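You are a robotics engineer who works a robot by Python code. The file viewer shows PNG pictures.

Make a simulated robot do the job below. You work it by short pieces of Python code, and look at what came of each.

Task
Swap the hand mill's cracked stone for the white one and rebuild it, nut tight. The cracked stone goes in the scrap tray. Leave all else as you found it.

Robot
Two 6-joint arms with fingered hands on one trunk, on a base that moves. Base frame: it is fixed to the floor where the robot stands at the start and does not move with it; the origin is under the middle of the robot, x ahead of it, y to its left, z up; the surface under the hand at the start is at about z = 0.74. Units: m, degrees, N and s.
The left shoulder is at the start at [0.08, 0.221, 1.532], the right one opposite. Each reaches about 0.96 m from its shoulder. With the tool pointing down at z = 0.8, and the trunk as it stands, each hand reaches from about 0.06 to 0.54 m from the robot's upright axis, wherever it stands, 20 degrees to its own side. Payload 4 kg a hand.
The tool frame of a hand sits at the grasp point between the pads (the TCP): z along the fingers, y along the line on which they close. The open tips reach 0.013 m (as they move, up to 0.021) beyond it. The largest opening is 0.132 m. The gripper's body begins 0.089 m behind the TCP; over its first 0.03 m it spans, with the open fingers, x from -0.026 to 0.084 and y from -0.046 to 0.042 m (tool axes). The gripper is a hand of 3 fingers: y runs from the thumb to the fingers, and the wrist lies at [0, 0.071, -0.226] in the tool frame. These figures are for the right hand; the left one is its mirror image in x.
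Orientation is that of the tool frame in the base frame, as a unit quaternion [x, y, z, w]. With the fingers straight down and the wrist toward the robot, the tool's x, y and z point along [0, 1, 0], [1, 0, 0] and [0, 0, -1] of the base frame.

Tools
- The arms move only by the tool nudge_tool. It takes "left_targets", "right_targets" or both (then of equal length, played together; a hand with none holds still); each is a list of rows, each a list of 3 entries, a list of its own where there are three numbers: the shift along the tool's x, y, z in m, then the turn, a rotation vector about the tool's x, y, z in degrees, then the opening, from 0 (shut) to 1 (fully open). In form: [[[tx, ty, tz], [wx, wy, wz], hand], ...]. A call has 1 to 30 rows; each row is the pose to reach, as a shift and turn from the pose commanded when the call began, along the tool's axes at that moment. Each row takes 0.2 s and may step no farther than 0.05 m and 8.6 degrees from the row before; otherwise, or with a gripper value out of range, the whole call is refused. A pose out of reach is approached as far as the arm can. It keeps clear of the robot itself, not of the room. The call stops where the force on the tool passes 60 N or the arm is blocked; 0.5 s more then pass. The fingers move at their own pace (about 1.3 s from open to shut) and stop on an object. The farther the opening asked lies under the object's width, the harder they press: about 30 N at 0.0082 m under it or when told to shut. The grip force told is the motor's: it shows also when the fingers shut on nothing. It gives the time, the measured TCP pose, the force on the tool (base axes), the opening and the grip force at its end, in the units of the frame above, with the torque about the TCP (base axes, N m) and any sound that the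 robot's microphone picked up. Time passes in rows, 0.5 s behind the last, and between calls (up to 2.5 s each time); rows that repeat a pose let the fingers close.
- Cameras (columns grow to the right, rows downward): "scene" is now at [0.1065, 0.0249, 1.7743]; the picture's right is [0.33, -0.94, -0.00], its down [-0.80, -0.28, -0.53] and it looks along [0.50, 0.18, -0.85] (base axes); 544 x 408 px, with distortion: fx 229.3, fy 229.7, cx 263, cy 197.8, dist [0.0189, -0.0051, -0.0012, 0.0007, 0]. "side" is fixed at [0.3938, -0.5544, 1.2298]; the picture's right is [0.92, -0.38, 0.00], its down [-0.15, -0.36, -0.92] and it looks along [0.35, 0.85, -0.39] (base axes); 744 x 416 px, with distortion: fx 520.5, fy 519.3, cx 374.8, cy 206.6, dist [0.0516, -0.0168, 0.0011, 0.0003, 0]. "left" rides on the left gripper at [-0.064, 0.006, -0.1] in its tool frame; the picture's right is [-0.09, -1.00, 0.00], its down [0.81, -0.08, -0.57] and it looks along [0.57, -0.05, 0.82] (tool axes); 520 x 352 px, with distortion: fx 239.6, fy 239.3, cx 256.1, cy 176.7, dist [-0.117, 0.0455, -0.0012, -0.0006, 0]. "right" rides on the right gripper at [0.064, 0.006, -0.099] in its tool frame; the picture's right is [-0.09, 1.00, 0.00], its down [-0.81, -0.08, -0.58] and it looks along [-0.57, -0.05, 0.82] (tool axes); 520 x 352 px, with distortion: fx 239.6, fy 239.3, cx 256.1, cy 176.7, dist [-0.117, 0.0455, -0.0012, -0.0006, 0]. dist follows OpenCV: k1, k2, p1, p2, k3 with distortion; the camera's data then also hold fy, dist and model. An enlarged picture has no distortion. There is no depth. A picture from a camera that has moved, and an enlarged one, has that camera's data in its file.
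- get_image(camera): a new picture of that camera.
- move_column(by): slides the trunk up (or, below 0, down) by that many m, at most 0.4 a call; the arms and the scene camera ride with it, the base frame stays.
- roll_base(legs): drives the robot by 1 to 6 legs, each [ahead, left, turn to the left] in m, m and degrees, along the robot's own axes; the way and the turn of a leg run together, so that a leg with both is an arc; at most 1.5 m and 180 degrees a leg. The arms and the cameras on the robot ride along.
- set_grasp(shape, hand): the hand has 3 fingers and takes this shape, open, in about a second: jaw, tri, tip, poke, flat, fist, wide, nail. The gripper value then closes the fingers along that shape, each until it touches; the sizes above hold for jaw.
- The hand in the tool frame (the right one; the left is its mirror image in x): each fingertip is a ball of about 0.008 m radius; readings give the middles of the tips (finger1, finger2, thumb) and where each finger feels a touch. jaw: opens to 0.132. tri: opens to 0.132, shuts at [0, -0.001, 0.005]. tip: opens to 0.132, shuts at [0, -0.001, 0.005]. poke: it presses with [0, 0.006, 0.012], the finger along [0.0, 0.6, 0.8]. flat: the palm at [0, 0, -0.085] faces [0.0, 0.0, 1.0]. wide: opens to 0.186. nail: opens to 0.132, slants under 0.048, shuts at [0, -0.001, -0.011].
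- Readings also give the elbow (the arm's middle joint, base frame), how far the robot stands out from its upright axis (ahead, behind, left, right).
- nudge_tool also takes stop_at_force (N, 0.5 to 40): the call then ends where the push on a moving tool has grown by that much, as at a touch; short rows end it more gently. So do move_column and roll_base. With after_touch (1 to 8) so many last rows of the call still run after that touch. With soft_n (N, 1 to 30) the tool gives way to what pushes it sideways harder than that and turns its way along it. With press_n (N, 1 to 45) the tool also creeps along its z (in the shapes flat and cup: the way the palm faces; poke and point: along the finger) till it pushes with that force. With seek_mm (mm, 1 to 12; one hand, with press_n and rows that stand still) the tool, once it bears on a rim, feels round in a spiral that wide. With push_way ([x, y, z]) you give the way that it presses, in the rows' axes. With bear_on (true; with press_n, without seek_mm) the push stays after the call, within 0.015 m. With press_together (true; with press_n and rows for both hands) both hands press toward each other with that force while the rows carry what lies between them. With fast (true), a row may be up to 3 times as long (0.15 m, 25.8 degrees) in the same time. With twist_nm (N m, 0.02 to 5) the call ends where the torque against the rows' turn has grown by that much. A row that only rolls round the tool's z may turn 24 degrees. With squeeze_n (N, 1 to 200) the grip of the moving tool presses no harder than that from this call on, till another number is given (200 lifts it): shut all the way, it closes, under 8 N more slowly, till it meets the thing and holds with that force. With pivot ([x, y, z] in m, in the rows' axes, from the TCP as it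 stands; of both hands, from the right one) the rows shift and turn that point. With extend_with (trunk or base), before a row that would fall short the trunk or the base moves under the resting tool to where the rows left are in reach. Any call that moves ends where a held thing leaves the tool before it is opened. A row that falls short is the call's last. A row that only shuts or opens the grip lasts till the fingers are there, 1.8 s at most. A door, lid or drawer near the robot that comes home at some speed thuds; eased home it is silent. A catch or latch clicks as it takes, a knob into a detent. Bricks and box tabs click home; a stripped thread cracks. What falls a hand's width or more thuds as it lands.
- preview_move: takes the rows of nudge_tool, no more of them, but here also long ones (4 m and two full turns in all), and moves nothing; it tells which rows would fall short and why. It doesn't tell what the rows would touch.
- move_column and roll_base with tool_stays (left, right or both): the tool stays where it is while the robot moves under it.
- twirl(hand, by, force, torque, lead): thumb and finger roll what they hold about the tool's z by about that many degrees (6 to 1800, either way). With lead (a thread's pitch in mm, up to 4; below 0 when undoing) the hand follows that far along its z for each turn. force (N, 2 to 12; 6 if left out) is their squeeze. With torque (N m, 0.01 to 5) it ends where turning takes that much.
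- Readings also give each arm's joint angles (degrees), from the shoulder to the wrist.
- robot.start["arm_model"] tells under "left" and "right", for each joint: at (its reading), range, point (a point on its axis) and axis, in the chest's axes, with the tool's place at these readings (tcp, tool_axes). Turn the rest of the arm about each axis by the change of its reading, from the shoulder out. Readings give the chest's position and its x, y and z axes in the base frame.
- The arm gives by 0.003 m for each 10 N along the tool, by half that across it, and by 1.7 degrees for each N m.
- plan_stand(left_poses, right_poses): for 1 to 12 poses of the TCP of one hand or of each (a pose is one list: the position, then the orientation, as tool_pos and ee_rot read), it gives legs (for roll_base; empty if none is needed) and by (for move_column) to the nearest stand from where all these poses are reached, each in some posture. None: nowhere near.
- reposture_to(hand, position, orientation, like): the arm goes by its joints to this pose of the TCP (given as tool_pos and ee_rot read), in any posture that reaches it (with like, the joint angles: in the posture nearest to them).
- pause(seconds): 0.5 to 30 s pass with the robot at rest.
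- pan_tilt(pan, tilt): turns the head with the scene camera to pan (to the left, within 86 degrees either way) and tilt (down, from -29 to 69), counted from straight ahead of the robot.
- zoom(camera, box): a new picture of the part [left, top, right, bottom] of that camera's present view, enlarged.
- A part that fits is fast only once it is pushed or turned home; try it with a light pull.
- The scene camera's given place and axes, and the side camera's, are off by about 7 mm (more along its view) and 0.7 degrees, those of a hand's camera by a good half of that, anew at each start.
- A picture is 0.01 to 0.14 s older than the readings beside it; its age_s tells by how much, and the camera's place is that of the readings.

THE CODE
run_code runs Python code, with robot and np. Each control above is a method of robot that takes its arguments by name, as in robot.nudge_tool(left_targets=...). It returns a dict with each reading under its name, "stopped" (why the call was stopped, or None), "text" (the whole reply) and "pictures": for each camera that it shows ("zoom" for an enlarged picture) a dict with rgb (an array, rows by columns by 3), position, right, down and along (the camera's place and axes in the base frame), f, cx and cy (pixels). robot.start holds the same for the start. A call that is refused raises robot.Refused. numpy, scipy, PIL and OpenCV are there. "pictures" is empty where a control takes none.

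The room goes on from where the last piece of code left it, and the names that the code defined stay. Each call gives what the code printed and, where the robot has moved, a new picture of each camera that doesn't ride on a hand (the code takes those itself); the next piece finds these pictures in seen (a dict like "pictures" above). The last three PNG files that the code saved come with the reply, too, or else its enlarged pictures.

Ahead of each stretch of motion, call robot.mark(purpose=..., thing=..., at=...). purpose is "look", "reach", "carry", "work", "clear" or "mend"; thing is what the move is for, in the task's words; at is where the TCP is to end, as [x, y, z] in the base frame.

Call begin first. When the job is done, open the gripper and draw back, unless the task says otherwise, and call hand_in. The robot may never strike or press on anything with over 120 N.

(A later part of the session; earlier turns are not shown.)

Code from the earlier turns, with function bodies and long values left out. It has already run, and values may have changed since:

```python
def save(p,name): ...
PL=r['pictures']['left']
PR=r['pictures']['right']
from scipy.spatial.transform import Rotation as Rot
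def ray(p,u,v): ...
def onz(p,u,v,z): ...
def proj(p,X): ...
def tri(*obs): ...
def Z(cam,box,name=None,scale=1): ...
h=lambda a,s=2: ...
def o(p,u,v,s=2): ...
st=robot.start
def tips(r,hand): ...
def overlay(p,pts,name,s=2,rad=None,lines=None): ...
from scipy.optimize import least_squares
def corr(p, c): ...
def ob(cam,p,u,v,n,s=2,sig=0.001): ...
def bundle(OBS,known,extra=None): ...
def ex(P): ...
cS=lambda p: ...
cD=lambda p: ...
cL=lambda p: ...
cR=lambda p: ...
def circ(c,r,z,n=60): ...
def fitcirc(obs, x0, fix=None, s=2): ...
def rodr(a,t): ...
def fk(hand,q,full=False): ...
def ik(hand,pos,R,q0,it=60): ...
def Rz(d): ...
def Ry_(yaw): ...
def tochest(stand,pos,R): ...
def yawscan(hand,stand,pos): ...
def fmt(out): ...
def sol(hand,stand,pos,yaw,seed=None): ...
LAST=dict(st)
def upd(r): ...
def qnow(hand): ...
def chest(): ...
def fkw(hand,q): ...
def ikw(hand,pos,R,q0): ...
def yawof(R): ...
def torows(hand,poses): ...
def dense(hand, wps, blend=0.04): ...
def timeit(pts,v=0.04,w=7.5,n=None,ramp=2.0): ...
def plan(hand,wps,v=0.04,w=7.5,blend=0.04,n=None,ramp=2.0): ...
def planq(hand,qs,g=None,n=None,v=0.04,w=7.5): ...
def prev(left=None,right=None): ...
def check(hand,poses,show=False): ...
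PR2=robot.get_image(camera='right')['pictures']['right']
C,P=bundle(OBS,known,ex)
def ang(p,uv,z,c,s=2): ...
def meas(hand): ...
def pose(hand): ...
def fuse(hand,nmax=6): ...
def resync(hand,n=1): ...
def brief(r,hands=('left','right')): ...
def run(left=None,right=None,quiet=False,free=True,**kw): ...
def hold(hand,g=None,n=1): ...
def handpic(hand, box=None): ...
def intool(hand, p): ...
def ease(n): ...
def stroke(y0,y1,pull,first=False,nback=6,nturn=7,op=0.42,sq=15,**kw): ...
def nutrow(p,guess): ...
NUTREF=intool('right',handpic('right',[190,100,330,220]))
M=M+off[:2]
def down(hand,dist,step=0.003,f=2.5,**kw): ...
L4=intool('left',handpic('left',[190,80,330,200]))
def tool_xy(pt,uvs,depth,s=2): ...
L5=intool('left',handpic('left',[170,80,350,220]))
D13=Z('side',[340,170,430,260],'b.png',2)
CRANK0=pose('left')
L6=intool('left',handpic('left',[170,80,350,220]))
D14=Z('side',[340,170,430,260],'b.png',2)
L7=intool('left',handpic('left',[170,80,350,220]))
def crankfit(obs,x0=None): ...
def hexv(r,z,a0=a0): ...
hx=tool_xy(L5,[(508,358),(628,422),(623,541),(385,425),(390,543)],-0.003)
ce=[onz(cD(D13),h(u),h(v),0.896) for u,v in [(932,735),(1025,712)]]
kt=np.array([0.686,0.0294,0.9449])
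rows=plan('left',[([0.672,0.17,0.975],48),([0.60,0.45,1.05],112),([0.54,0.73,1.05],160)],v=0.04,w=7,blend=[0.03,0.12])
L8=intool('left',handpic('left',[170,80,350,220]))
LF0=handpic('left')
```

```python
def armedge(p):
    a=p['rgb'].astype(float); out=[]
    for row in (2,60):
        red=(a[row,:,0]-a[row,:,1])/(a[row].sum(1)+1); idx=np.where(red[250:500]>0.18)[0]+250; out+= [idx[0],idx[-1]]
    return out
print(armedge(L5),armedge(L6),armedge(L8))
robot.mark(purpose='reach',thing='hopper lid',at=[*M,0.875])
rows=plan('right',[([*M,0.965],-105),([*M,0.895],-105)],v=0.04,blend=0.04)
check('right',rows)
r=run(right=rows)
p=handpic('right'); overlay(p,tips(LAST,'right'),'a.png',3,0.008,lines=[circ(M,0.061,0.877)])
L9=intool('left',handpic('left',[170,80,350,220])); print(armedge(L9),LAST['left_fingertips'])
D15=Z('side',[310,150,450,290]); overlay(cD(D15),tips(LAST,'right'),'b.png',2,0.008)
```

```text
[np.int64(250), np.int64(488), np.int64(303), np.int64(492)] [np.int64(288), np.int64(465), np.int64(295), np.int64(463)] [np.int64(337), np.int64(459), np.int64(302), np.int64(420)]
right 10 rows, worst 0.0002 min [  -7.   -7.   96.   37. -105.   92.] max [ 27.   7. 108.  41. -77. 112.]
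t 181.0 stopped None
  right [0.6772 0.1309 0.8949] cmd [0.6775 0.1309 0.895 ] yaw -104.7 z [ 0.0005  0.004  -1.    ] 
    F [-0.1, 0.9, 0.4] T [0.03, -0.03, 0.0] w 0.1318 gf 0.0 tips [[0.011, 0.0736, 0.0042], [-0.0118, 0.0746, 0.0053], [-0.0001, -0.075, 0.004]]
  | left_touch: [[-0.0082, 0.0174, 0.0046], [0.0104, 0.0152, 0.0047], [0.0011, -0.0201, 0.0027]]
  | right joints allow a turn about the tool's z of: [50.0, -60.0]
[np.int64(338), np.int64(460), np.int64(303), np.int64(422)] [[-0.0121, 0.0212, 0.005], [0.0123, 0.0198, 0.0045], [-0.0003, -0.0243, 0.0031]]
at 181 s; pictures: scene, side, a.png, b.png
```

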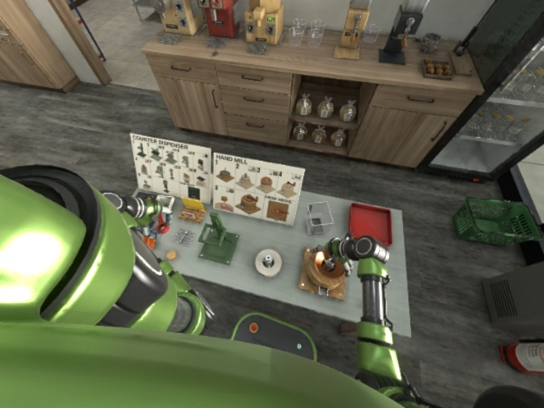

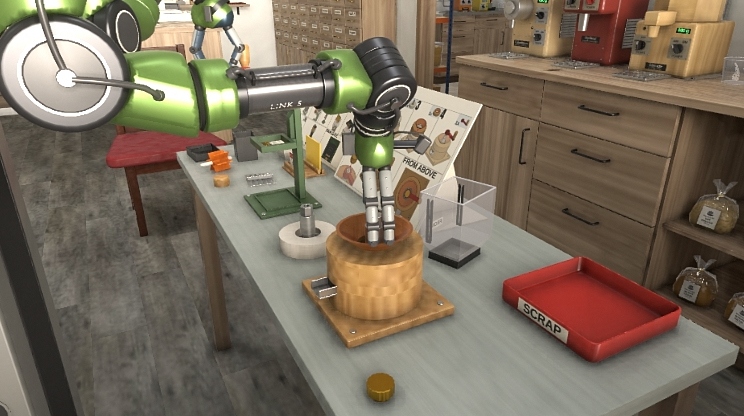

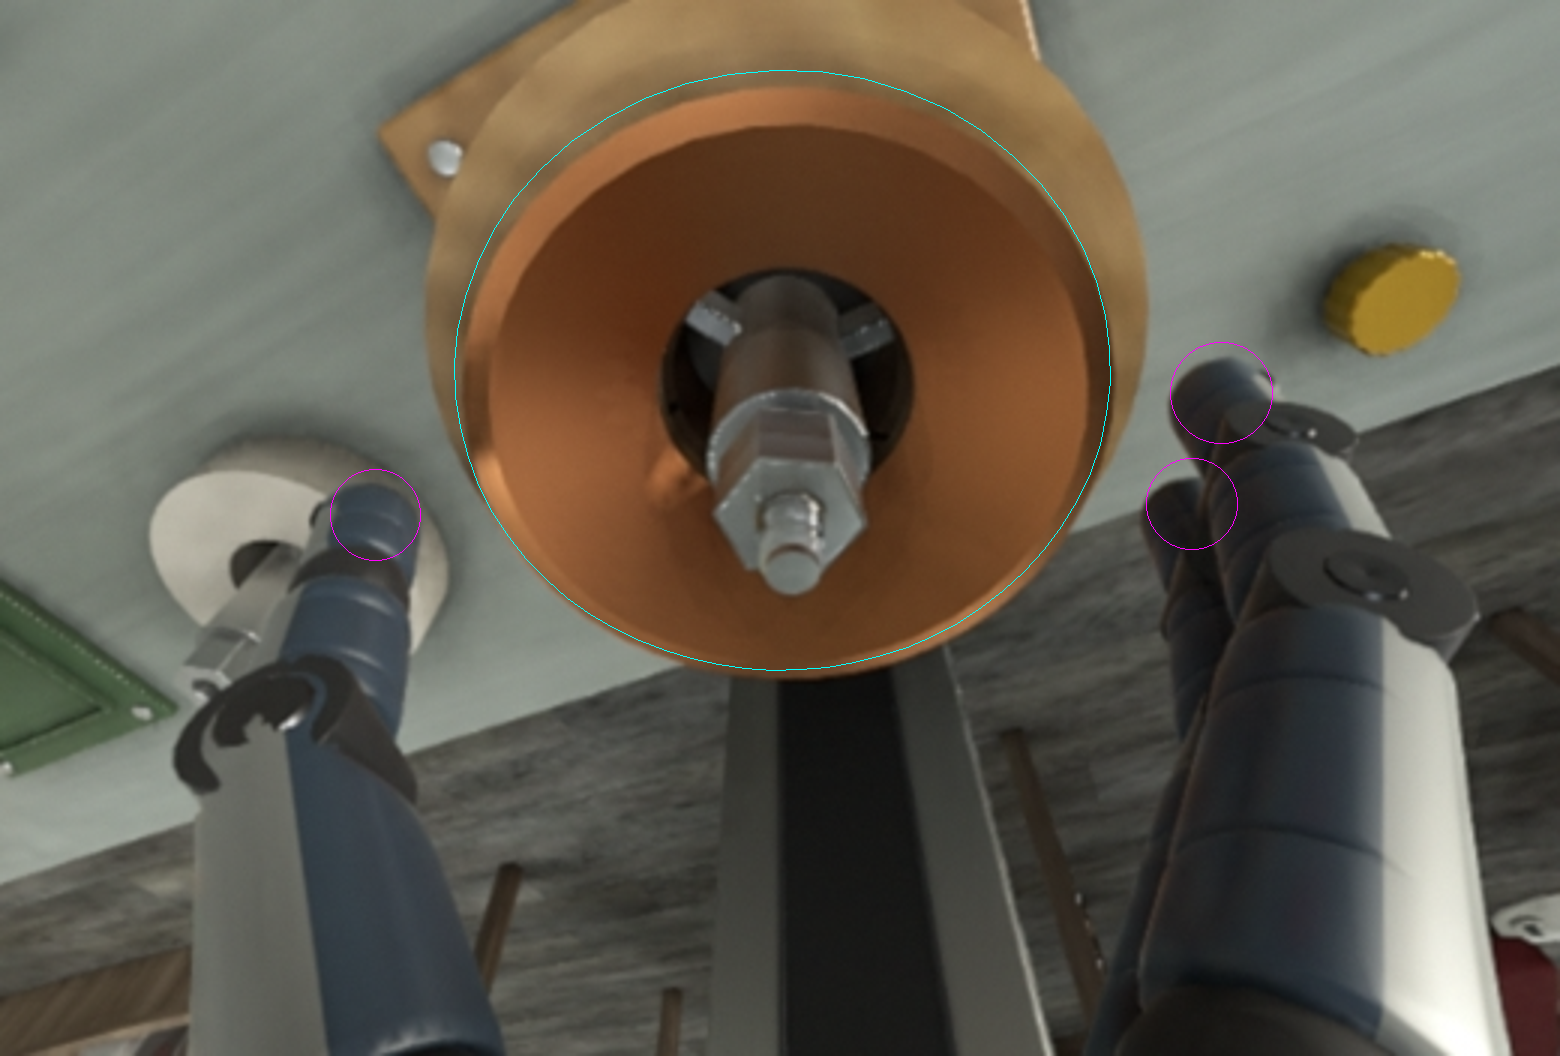

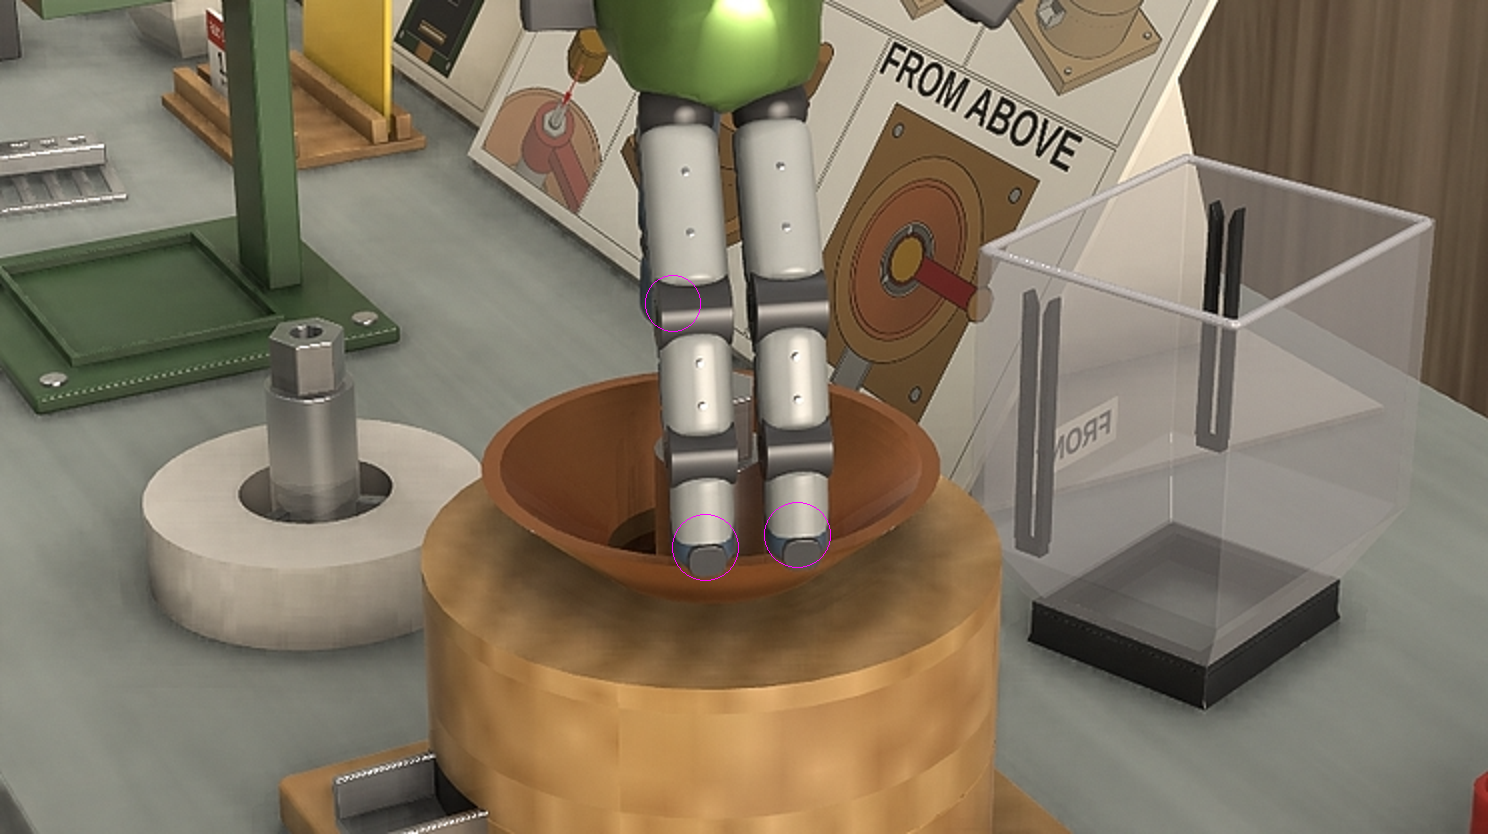

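```python
def rel(p,t,quat):
    R=Rot.from_quat(quat).as_matrix(); return R.T@(p['position']-np.array(t)),R.T@np.c_[p['right'],p['down'],p['along']]
pp=robot.get_image(camera='right')['pictures']['right']
for a in (rel(PR,st['right_tool_pos'],st['right_ee_rot']),rel(PR2,[0.672,0.1306,1.0025],[0.992,-0.129,0.001,-0.002]),rel(pp,LAST['right_tool_pos'],LAST['right_ee_rot'])): print(a[0],a[1].T.ravel())
print(NUTREF['position'],NUTREF['right'],NUTREF['down'],NUTREF['along'])
print(intool('right',cR(pp))['position'])
for a in (L4,L5,L6,L8,L9): print(a['position'],a['right'],a['down'],a['along'])
```

```text
[ 0.0652  0.0064 -0.0976] [-0.0927  0.9957  0.0022 -0.8155 -0.0746 -0.5738 -0.5712 -0.0549  0.819 ]
[ 0.0653  0.0054 -0.0973] [-0.0915  0.9957  0.0007 -0.8142 -0.0745 -0.5758 -0.5733 -0.0533  0.8176]
[ 0.0628  0.0047 -0.1001] [-0.0936  0.9956  0.0003 -0.8149 -0.0763 -0.5746 -0.5721 -0.054   0.8184]
[ 0.0644  0.0056 -0.0998] [-0.0883  0.9961  0.0016] [-0.813  -0.0711 -0.5779] [-0.5755 -0.0524  0.8161]
[ 0.0643  0.0035 -0.1017]
[-0.0667  0.0071 -0.1006] [-0.0956 -0.9954 -0.0005] [ 0.8174 -0.0782 -0.5707] [ 0.5681 -0.055   0.8212]
[-0.0656  0.0052 -0.1   ] [-0.0943 -0.9955 -0.0027] [ 0.8162 -0.0757 -0.5728] [ 0.57   -0.0562  0.8197]
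[-0.0673  0.0037 -0.0985] [-0.0908 -0.9959 -0.0022] [ 0.8138 -0.0729 -0.5765] [ 0.574  -0.0541  0.8171]
[-0.0653  0.0051 -0.1004] [-0.0939 -0.9956 -0.0011] [ 0.815  -0.0763 -0.5744] [ 0.5717 -0.0549  0.8186]
[-0.0639  0.0054 -0.1006] [-0.0909 -0.9959  0.0003] [ 0.8177 -0.0749 -0.5707] [ 0.5684 -0.0516  0.8212]
at 181 s; pictures: none, as the robot has not moved
```

```python
def mk(pos,A):
    U,_,Vt=np.linalg.svd(np.array(A).T); A=U@Vt; return dict(position=np.array(pos),right=A[:,0],down=A[:,1],along=A[:,2])
NOM={'right':mk([0.064,0.006,-0.0993],[[-0.0926,0.9957,0.001],[-0.815,-0.0751,-0.5747],[-0.5722,-0.0541,0.8183]]),
     'left':mk([-0.064,0.006,-0.0997],[[-0.0926,-0.9957,0.001],[0.815,-0.0751,-0.5747],[0.5722,-0.0541,0.8183]])}
def withcam(p,cam): q=dict(p); q.update(cam); return q
def calib(hand,obs):
    def res(c):
        r=[]
        for p,X,(u,v),s,sig in obs:
            q=corr(withcam(p,NOM[hand]),c); d=(np.array(X)-q['position'])@q['along']
            r+=list((proj(q,np.array(X))[0]-[h(u,s),h(v,s)])/p['f']*d/sig)
        return np.r_[r,c[:3]/0.003,(c[3:]-C[hand][3:])/np.radians(0.25)]
    so=least_squares(res,np.zeros(6),x_scale=0.01); print(hand,so.x[:3],np.degrees(so.x[3:]),np.round(so.fun,1))
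    q=corr(withcam(obs[0][0],NOM[hand]),so.x); return {k:q[k] for k in('position','right','down','along')}
f1,f2,th=[0.012,0.074,0.005],[-0.012,0.074,0.005],[0,-0.075,0.004]
CAM={}
CAM['right']=calib('right',[(PR,f1,(1221,410),3,.001),(PR,f2,(1187,530),3,.001),(PR,th,(364,532),3,.001),
 (PR,[0.012,0.0337,0.005],(982,418),3,.001),(PR,[-0.012,0.0337,0.005],(975,535),3,.001),(PR,[0,-0.033,0.004],(590,507),3,.001),
 (NUTREF,[0,-0.0005,-0.0015],(524,412),2,.0006)])
CAM['left']=calib('left',[(PL,f2,(312,412),3,.001),(PL,f1,(349,530),3,.001),(PL,th,(1180,539),3,.001),
 (PL,[-0.012,0.0413,0.005],(520,426),3,.001),(PL,[0.012,0.0413,0.005],(531,545),3,.001),(PL,[0,-0.042,0.004],(1000,524),3,.001),
 (L5,[0.0004,-0.0012,-0.003],(507,480),2,.0006)])
def toolpic(hand,box=None):
    p=robot.get_image(camera=hand)['pictures'][hand] if box is None else Z(hand,box)
    return withcam(p,CAM[hand])
def world(hand,pt,ps=None):
    t,R=ps or pose(hand); q=dict(pt); q['position']=t+R@pt['position']
    for k in('right','down','along'): q[k]=R@pt[k]
    return q
pt=toolpic('right'); overlay(world('right',pt),None,'a.png',3,0.008,lines=[circ(M,0.061,0.877),circ(M,0.004,0.912)])
OLDHEX=toolpic('right',[200,90,330,215]); overlay(world('right',OLDHEX),None,'b.png',2,lines=[circ(M,0.004,0.912),circ(M,0.0132,0.899),circ(M,0.0147,0.881)])
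```

```text
right [-0.0022 -0.0012 -0.0009] [-0.1102  0.1306 -0.3819] [ 0.6 -1.3  0.5 -1.5  0.9 -0.8  0.2 -0.2 -0.4  0.4  0.3  0.6 -1.3  1.5
 -0.7 -0.4 -0.3  0.1  0.3 -0.6]
left [ 0.0005 -0.0022  0.0003] [0.2078 0.099  0.1481] [ 0.8 -0.9  0.4 -0.4 -0.4 -0.3 -0.8 -0.9 -0.3 -0.6  0.9 -0.  -0.3  1.7
  0.2 -0.7  0.1  0.2  0.1  0.6]
at 181 s; pictures: a.png, b.png
```

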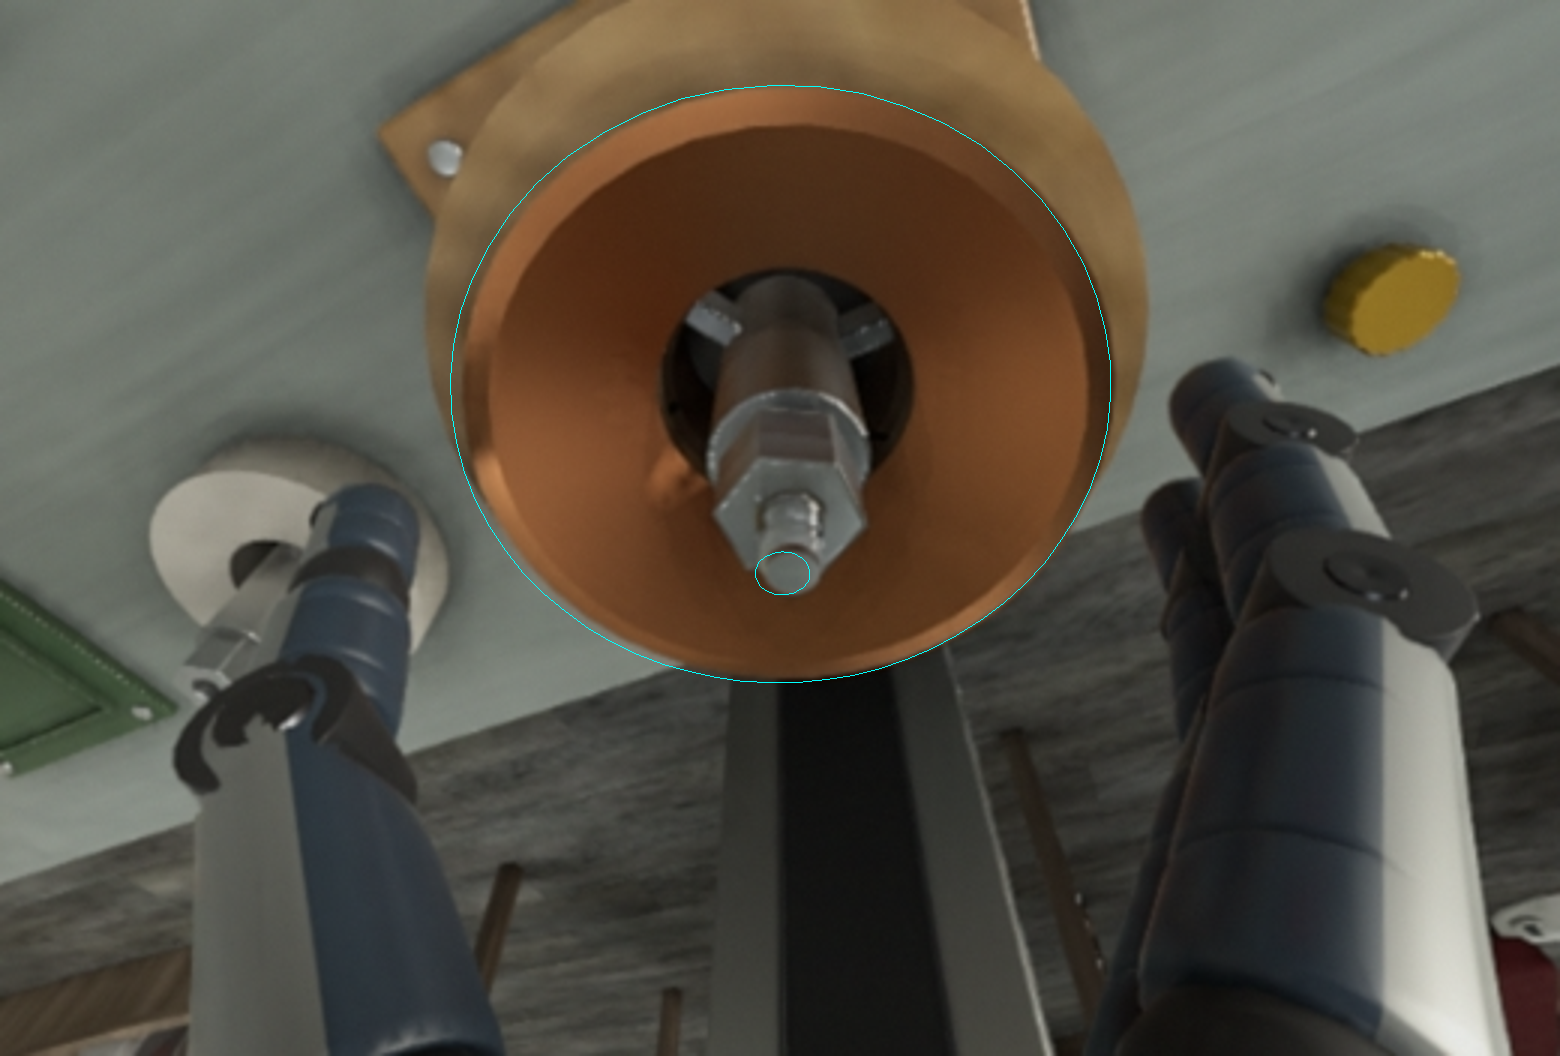

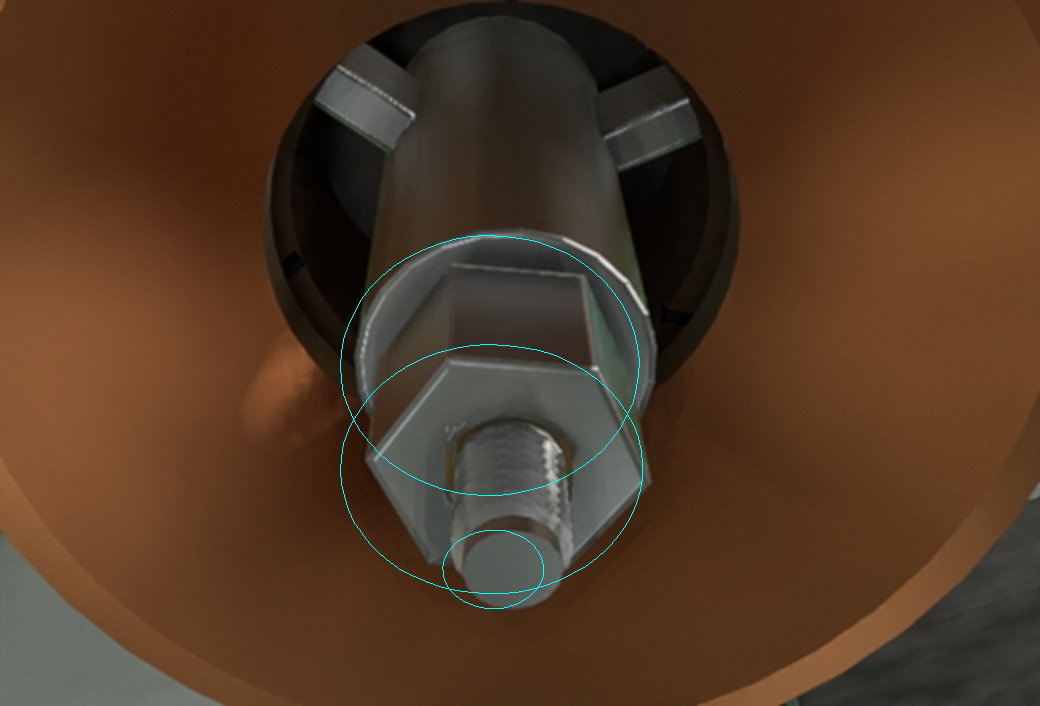

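```python
pw=world('right',OLDHEX)
MR=onz(pw,h(513),h(569),0.912)[:2]; print(MR,onz(pw,h(509),h(469),0.899))
print([ang(pw,uv,0.899,MR) for uv in [(450,361),(597,368),(650,482),(367,459)]])
g=np.array([*MR,0.8745]); R=Ry_(-105)
r=run(right=plan('right',[(g,-105)],v=0.006),stop_at_force=5,free=False)
if not r['stopped']:
    r=run(right=hold('right',0.0,3),squeeze_n=20,free=False)
pt=toolpic('right'); overlay(world('right',pt),None,'a.png',3,0.008,lines=[circ(MR,0.060,0.877)])
D16=Z('side',[310,150,450,290],'b.png',2)
```

```text
[0.6772 0.1294] [0.6779 0.1292 0.899 ]
[(0.0126, 4.1), (0.013, -52.8), (0.0123, -112.6), (0.0125, 61.9)]
t 182.5 stopped None
  right [0.6769 0.1293 0.8735] cmd [0.6772 0.1294 0.8745] yaw -104.7 z [ 0.0005  0.004  -1.    ] 
    F [-0.7, -0.6, 0.1] T [0.03, -0.03, -0.01] w 0.1318 gf 0.1 tips [[0.011, 0.0736, 0.0042], [-0.0118, 0.0746, 0.0053], [-0.0001, -0.075, 0.004]]
  | left_touch: [[-0.0081, 0.0161, 0.0054], [0.0113, 0.0151, 0.0047], [0.0019, -0.0199, 0.0032]]
  | right joints allow a turn about the tool's z of: [50.0, -70.0]
t 184.1 stopped None
  right [0.6777 0.1307 0.874 ] cmd [0.6772 0.1294 0.8745] yaw -104.7 z [ 0.003   0.0077 -1.    ] 
    F [0.3, 0.4, -0.2] T [0.09, -0.03, -0.01] w 0.1142 gf 19.5 tips [[0.0123, 0.0657, 0.0049], [-0.0121, 0.0654, 0.0063], [0.0003, -0.0649, 0.0038]]
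  | left_mean force: [-0.07, 0.34, -1.29]
  | left_touch: [[-0.0088, 0.0169, 0.0051], [0.0108, 0.0154, 0.0051], [0.0008, -0.0207, 0.0033]]
  | right_mean force: [0.04, 0.51, 0.02]
  | right_touch: [[0.0098, 0.0612, -0.0023], [-0.0108, 0.0596, -0.0018], [-0.0001, -0.0587, -0.0019]]
  | right joints allow a turn about the tool's z of: [50.0, -70.0]
at 184 s; pictures: scene, side, a.png, b.png
```

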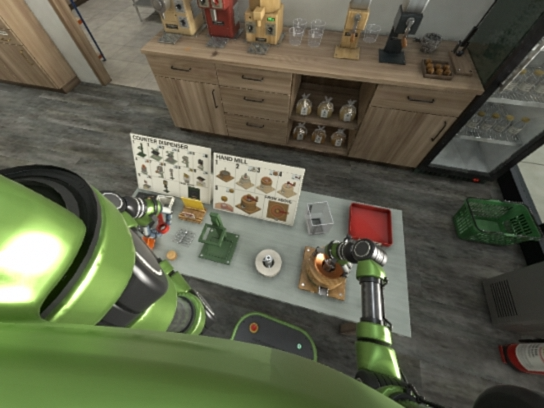

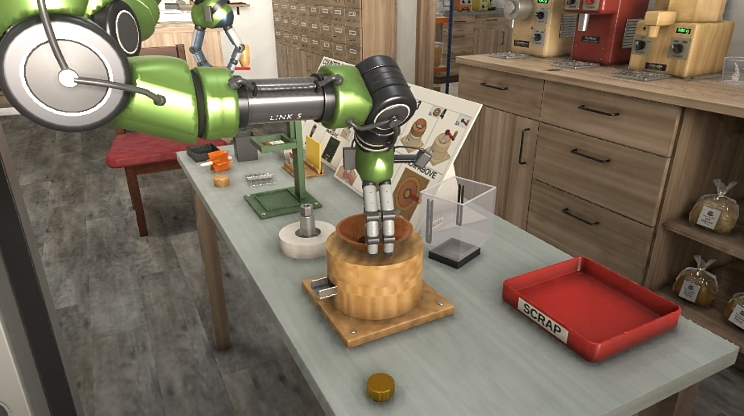

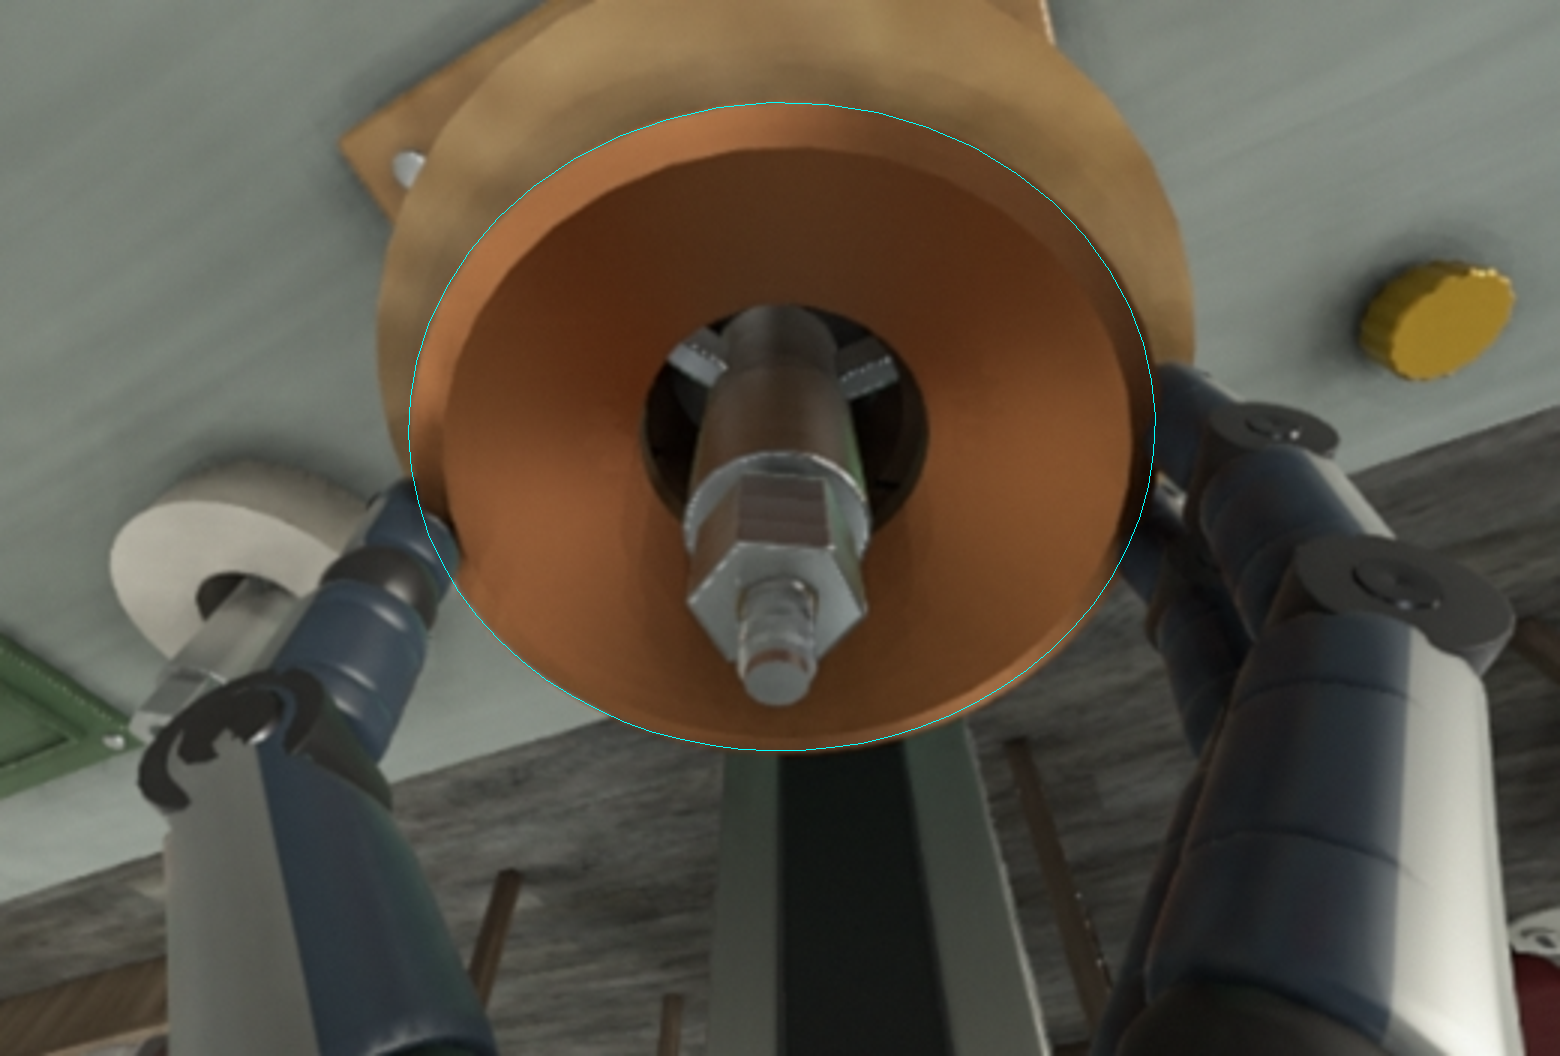

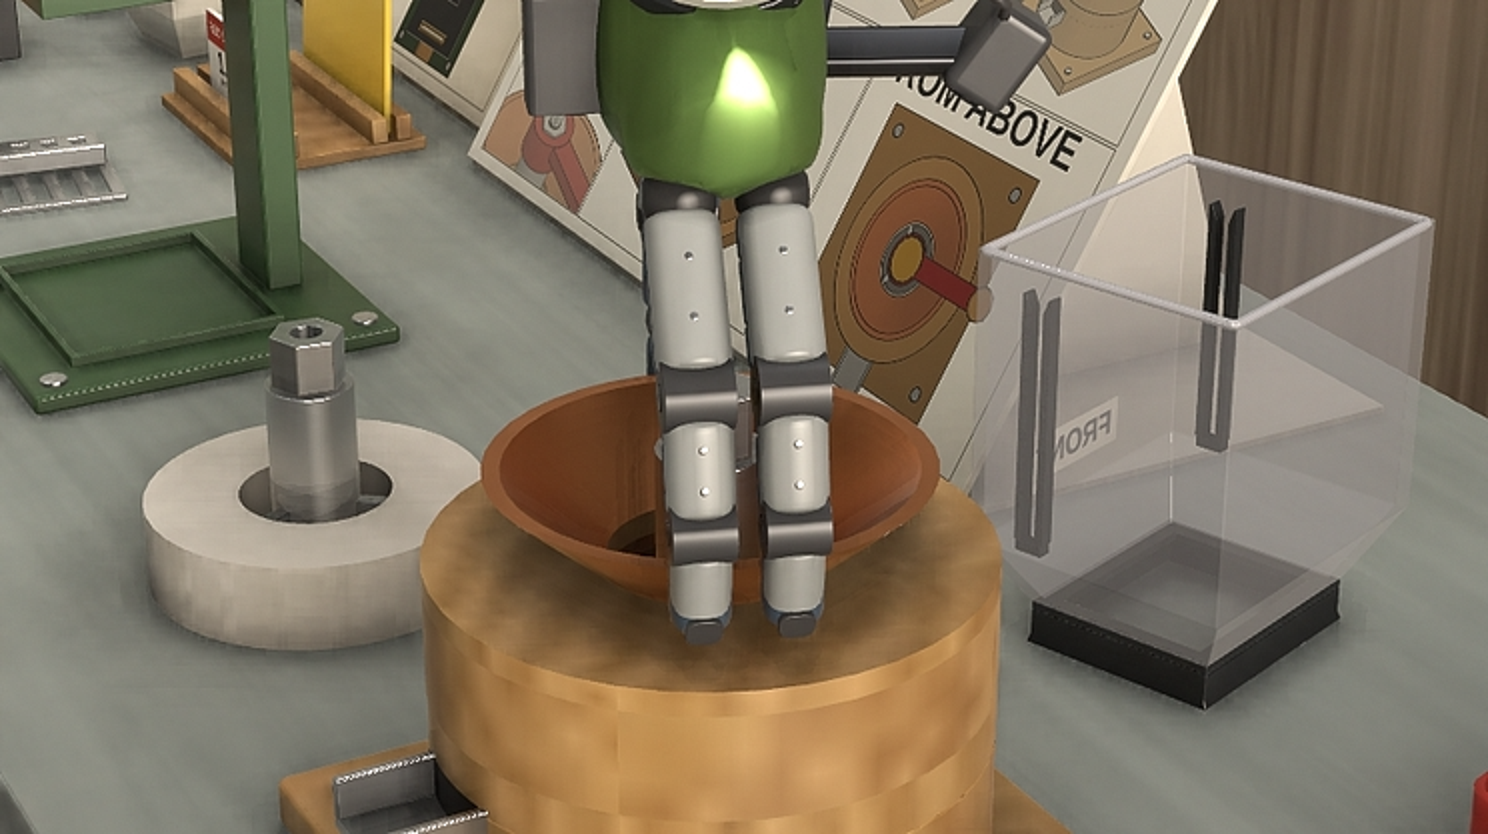

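```python
LID0=pose('right'); LIDREF=toolpic('right')
LP=np.array([0.745,-0.095])
robot.mark(purpose='carry',thing='hopper lid: to the table',at=[*LP,0.814])
p,R=pose('right')
rows=[(p+[0,0,d],R,0.0) for d in (0.003,0.008,0.013,0.018,0.024,0.03)]
r=run(right=rows,stop_at_force=14,free=False)
pt=toolpic('right'); overlay(world('right',pt),None,'a.png',3,0.008,lines=[circ(MR,0.060,0.907)])
D17=Z('side',[310,150,450,320],'b.png',2)
```

```text
t 185.8 stopped None
  right [0.6777 0.1294 0.9043] cmd [0.6772 0.1294 0.9045] yaw -104.8 z [-0.0017  0.0022 -1.    ] 
    F [0.7, 0.4, -1.7] T [0.02, -0.02, -0.01] w 0.1142 gf 20.2 tips [[0.0123, 0.0657, 0.0049], [-0.0121, 0.0654, 0.0063], [0.0003, -0.0649, 0.0038]]
  | left_touch: [[-0.0091, 0.0171, 0.0051], [0.0113, 0.0151, 0.0043], [0.0015, -0.0199, 0.0029]]
  | right_touch: [[0.0108, 0.0611, -0.0016], [-0.0107, 0.06, -0.002], [0.0, -0.0596, -0.0009]]
  | right joints allow a turn about the tool's z of: [50.0, -60.0]
at 186 s; pictures: scene, side, a.png, b.png
```

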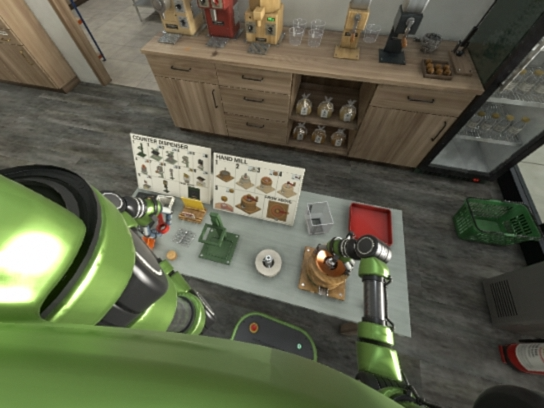

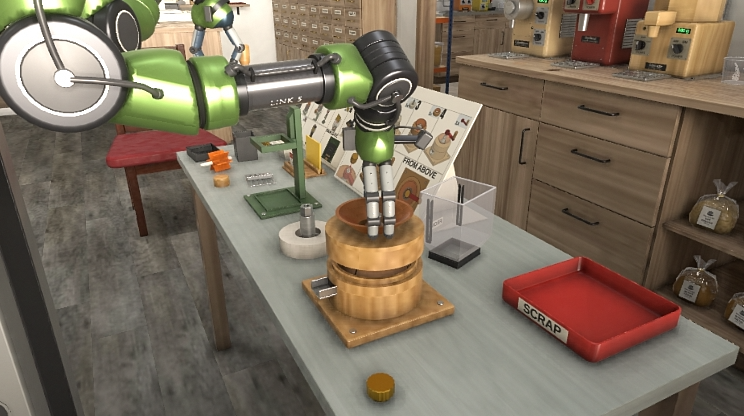

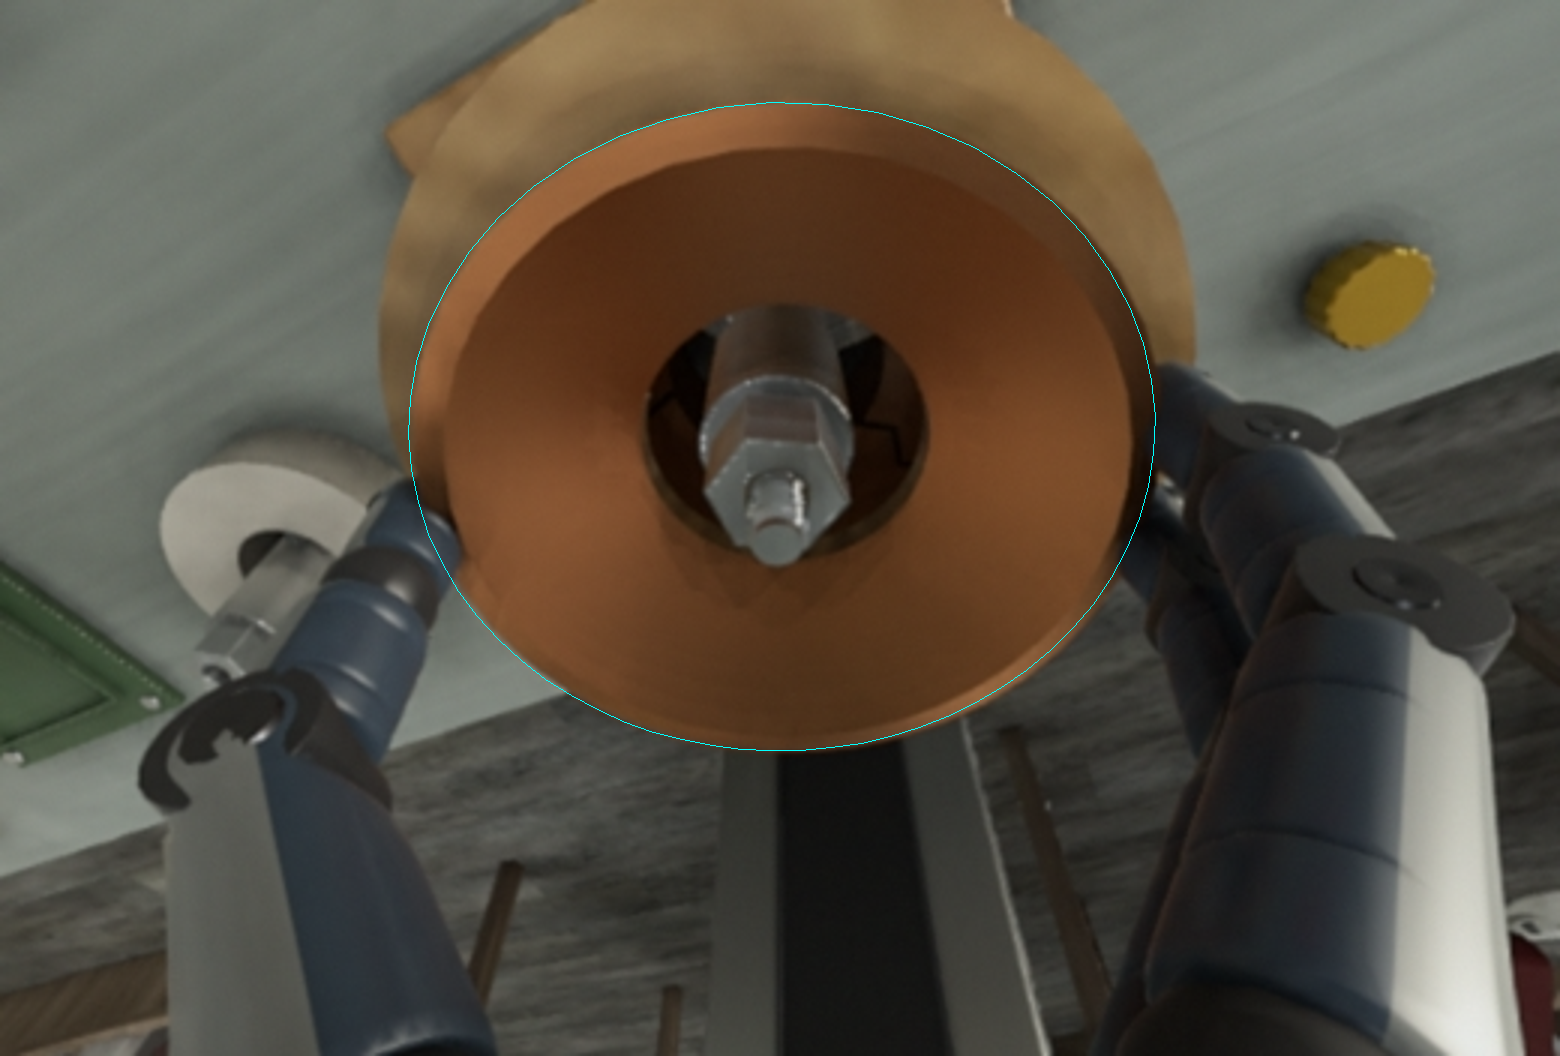

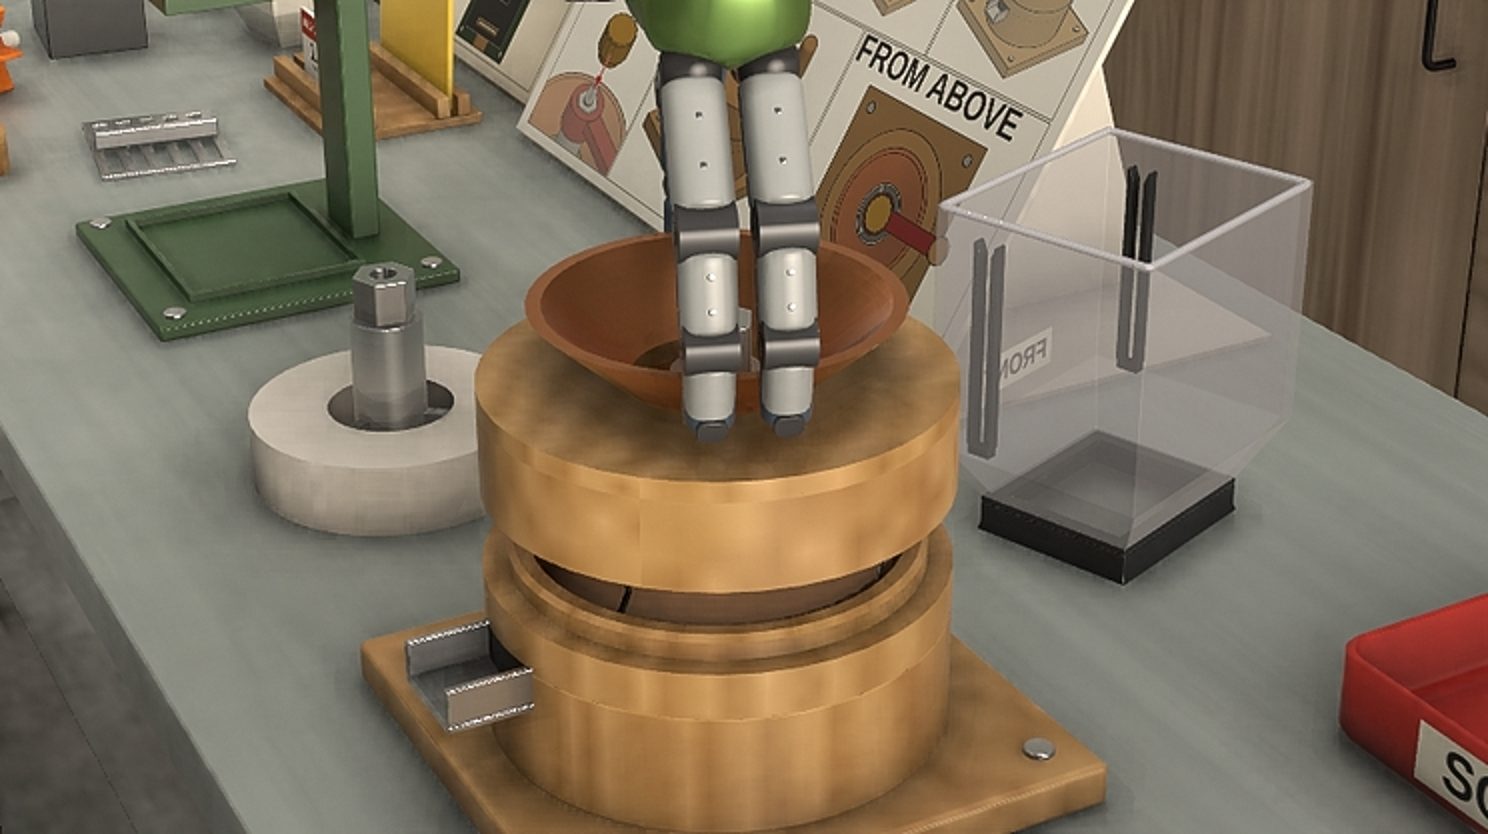

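```python
print('lid bottom',fitcirc([(cD(D17),[(481,500),(560,569),(720,594),(860,571),(945,515)])],[*M,0.078,0.845],fix=[0,1,2]))
print('base step',fitcirc([(cD(D17),[(560,645),(720,672),(860,646),(935,600)])],[*M,0.078,0.815],fix=[0,1,2]))
rows=plan('right',[([*MR,1.00],None),([*LP,0.975],None),([*LP,0.812],None)],v=0.035,blend=[0.02,0.06])
for a in rows: print(np.round(a[0],3),end=' ')
assert check('right',rows)<1e-3
r=run(right=rows)
r=down('right',0.02,step=0.003,f=4)
pt=toolpic('right'); overlay(pt,None,'a.png',2)
S6=Z('scene',[295,240,365,305],'b.png',2)
```

```text
lid bottom (array([0.6776, 0.1309, 0.078 , 0.8422]), 0.0004917355888304879)
base step (array([0.6776, 0.1309, 0.078 , 0.815 ]), 0.000734548725907911)
[0.677 0.129 0.913] [0.677 0.129 0.938] [0.677 0.129 0.971] [0.681 0.117 0.998] [0.69  0.086 0.995] [0.7   0.054 0.992] [0.71  0.022 0.988] [ 0.719 -0.009  0.985] [ 0.729 -0.041  0.981] [ 0.738 -0.071  0.97 ] [ 0.744 -0.09   0.945] [ 0.745 -0.095  0.912] [ 0.745 -0.095  0.879] [ 0.745 -0.095  0.845] [ 0.745 -0.095  0.82 ] [ 0.745 -0.095  0.812] right 16 rows, worst 0.0002 min [  -7.   -7.   59.   37. -103.   72.] max [ 25.  14. 113.  41. -79. 116.]
t 189.5 stopped None
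  right [ 0.7448 -0.096   0.8125] cmd [ 0.745  -0.0952  0.8121] yaw -105.1 z [-0.0022 -0.0017 -1.    ] 
    F [0.0, 0.4, -0.9] T [-0.03, -0.01, -0.01] w 0.113 gf 19.3 tips [[0.0123, 0.0657, 0.0049], [-0.0124, 0.0643, 0.0062], [0.0003, -0.0649, 0.0038]]
  | left_touch: [[-0.0089, 0.016, 0.0049], [0.0112, 0.0139, 0.0052], [0.0005, -0.0191, 0.003]]
  | right_touch: [[0.01, 0.0606, -0.0028], [-0.0109, 0.0594, -0.0018], [0.0003, -0.059, -0.0011]]
  | right joints allow a turn about the tool's z of: [80.0, -260.0]
t 191.4 stopped stopped in row 7 (right hand): the force on the tool changed by as much as was asked; the commanded pose now lies on the row's line, as far along as the tool got
  right [ 0.7451 -0.094   0.7991] cmd [ 0.745  -0.0949  0.7991] yaw -105.1 z [ 0.0003  0.002  -1.    ] 
    F [0.0, 0.1, -0.1] T [0.15, -0.04, 0.02] w 0.1119 gf 19.8 tips [[0.0117, 0.0638, 0.0049], [-0.0124, 0.0643, 0.0062], [0.0001, -0.0654, 0.0044]]
  | left_touch: [[-0.0097, 0.0154, 0.0044], [0.0115, 0.0141, 0.0054], [0.0013, -0.0205, 0.0028]]
  | right_touch: [[0.0104, 0.0601, -0.0039], [-0.0115, 0.0609, -0.0028], [-0.0002, -0.0586, -0.0018]]
  | right joints allow a turn about the tool's z of: [80.0, -260.0]
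  | stopped in row 7 (right hand): the force on the tool changed by as much as was asked; the commanded pose now lies on the row's line, as far along as the tool got
at 191 s; pictures: scene, side, a.png, b.png
```

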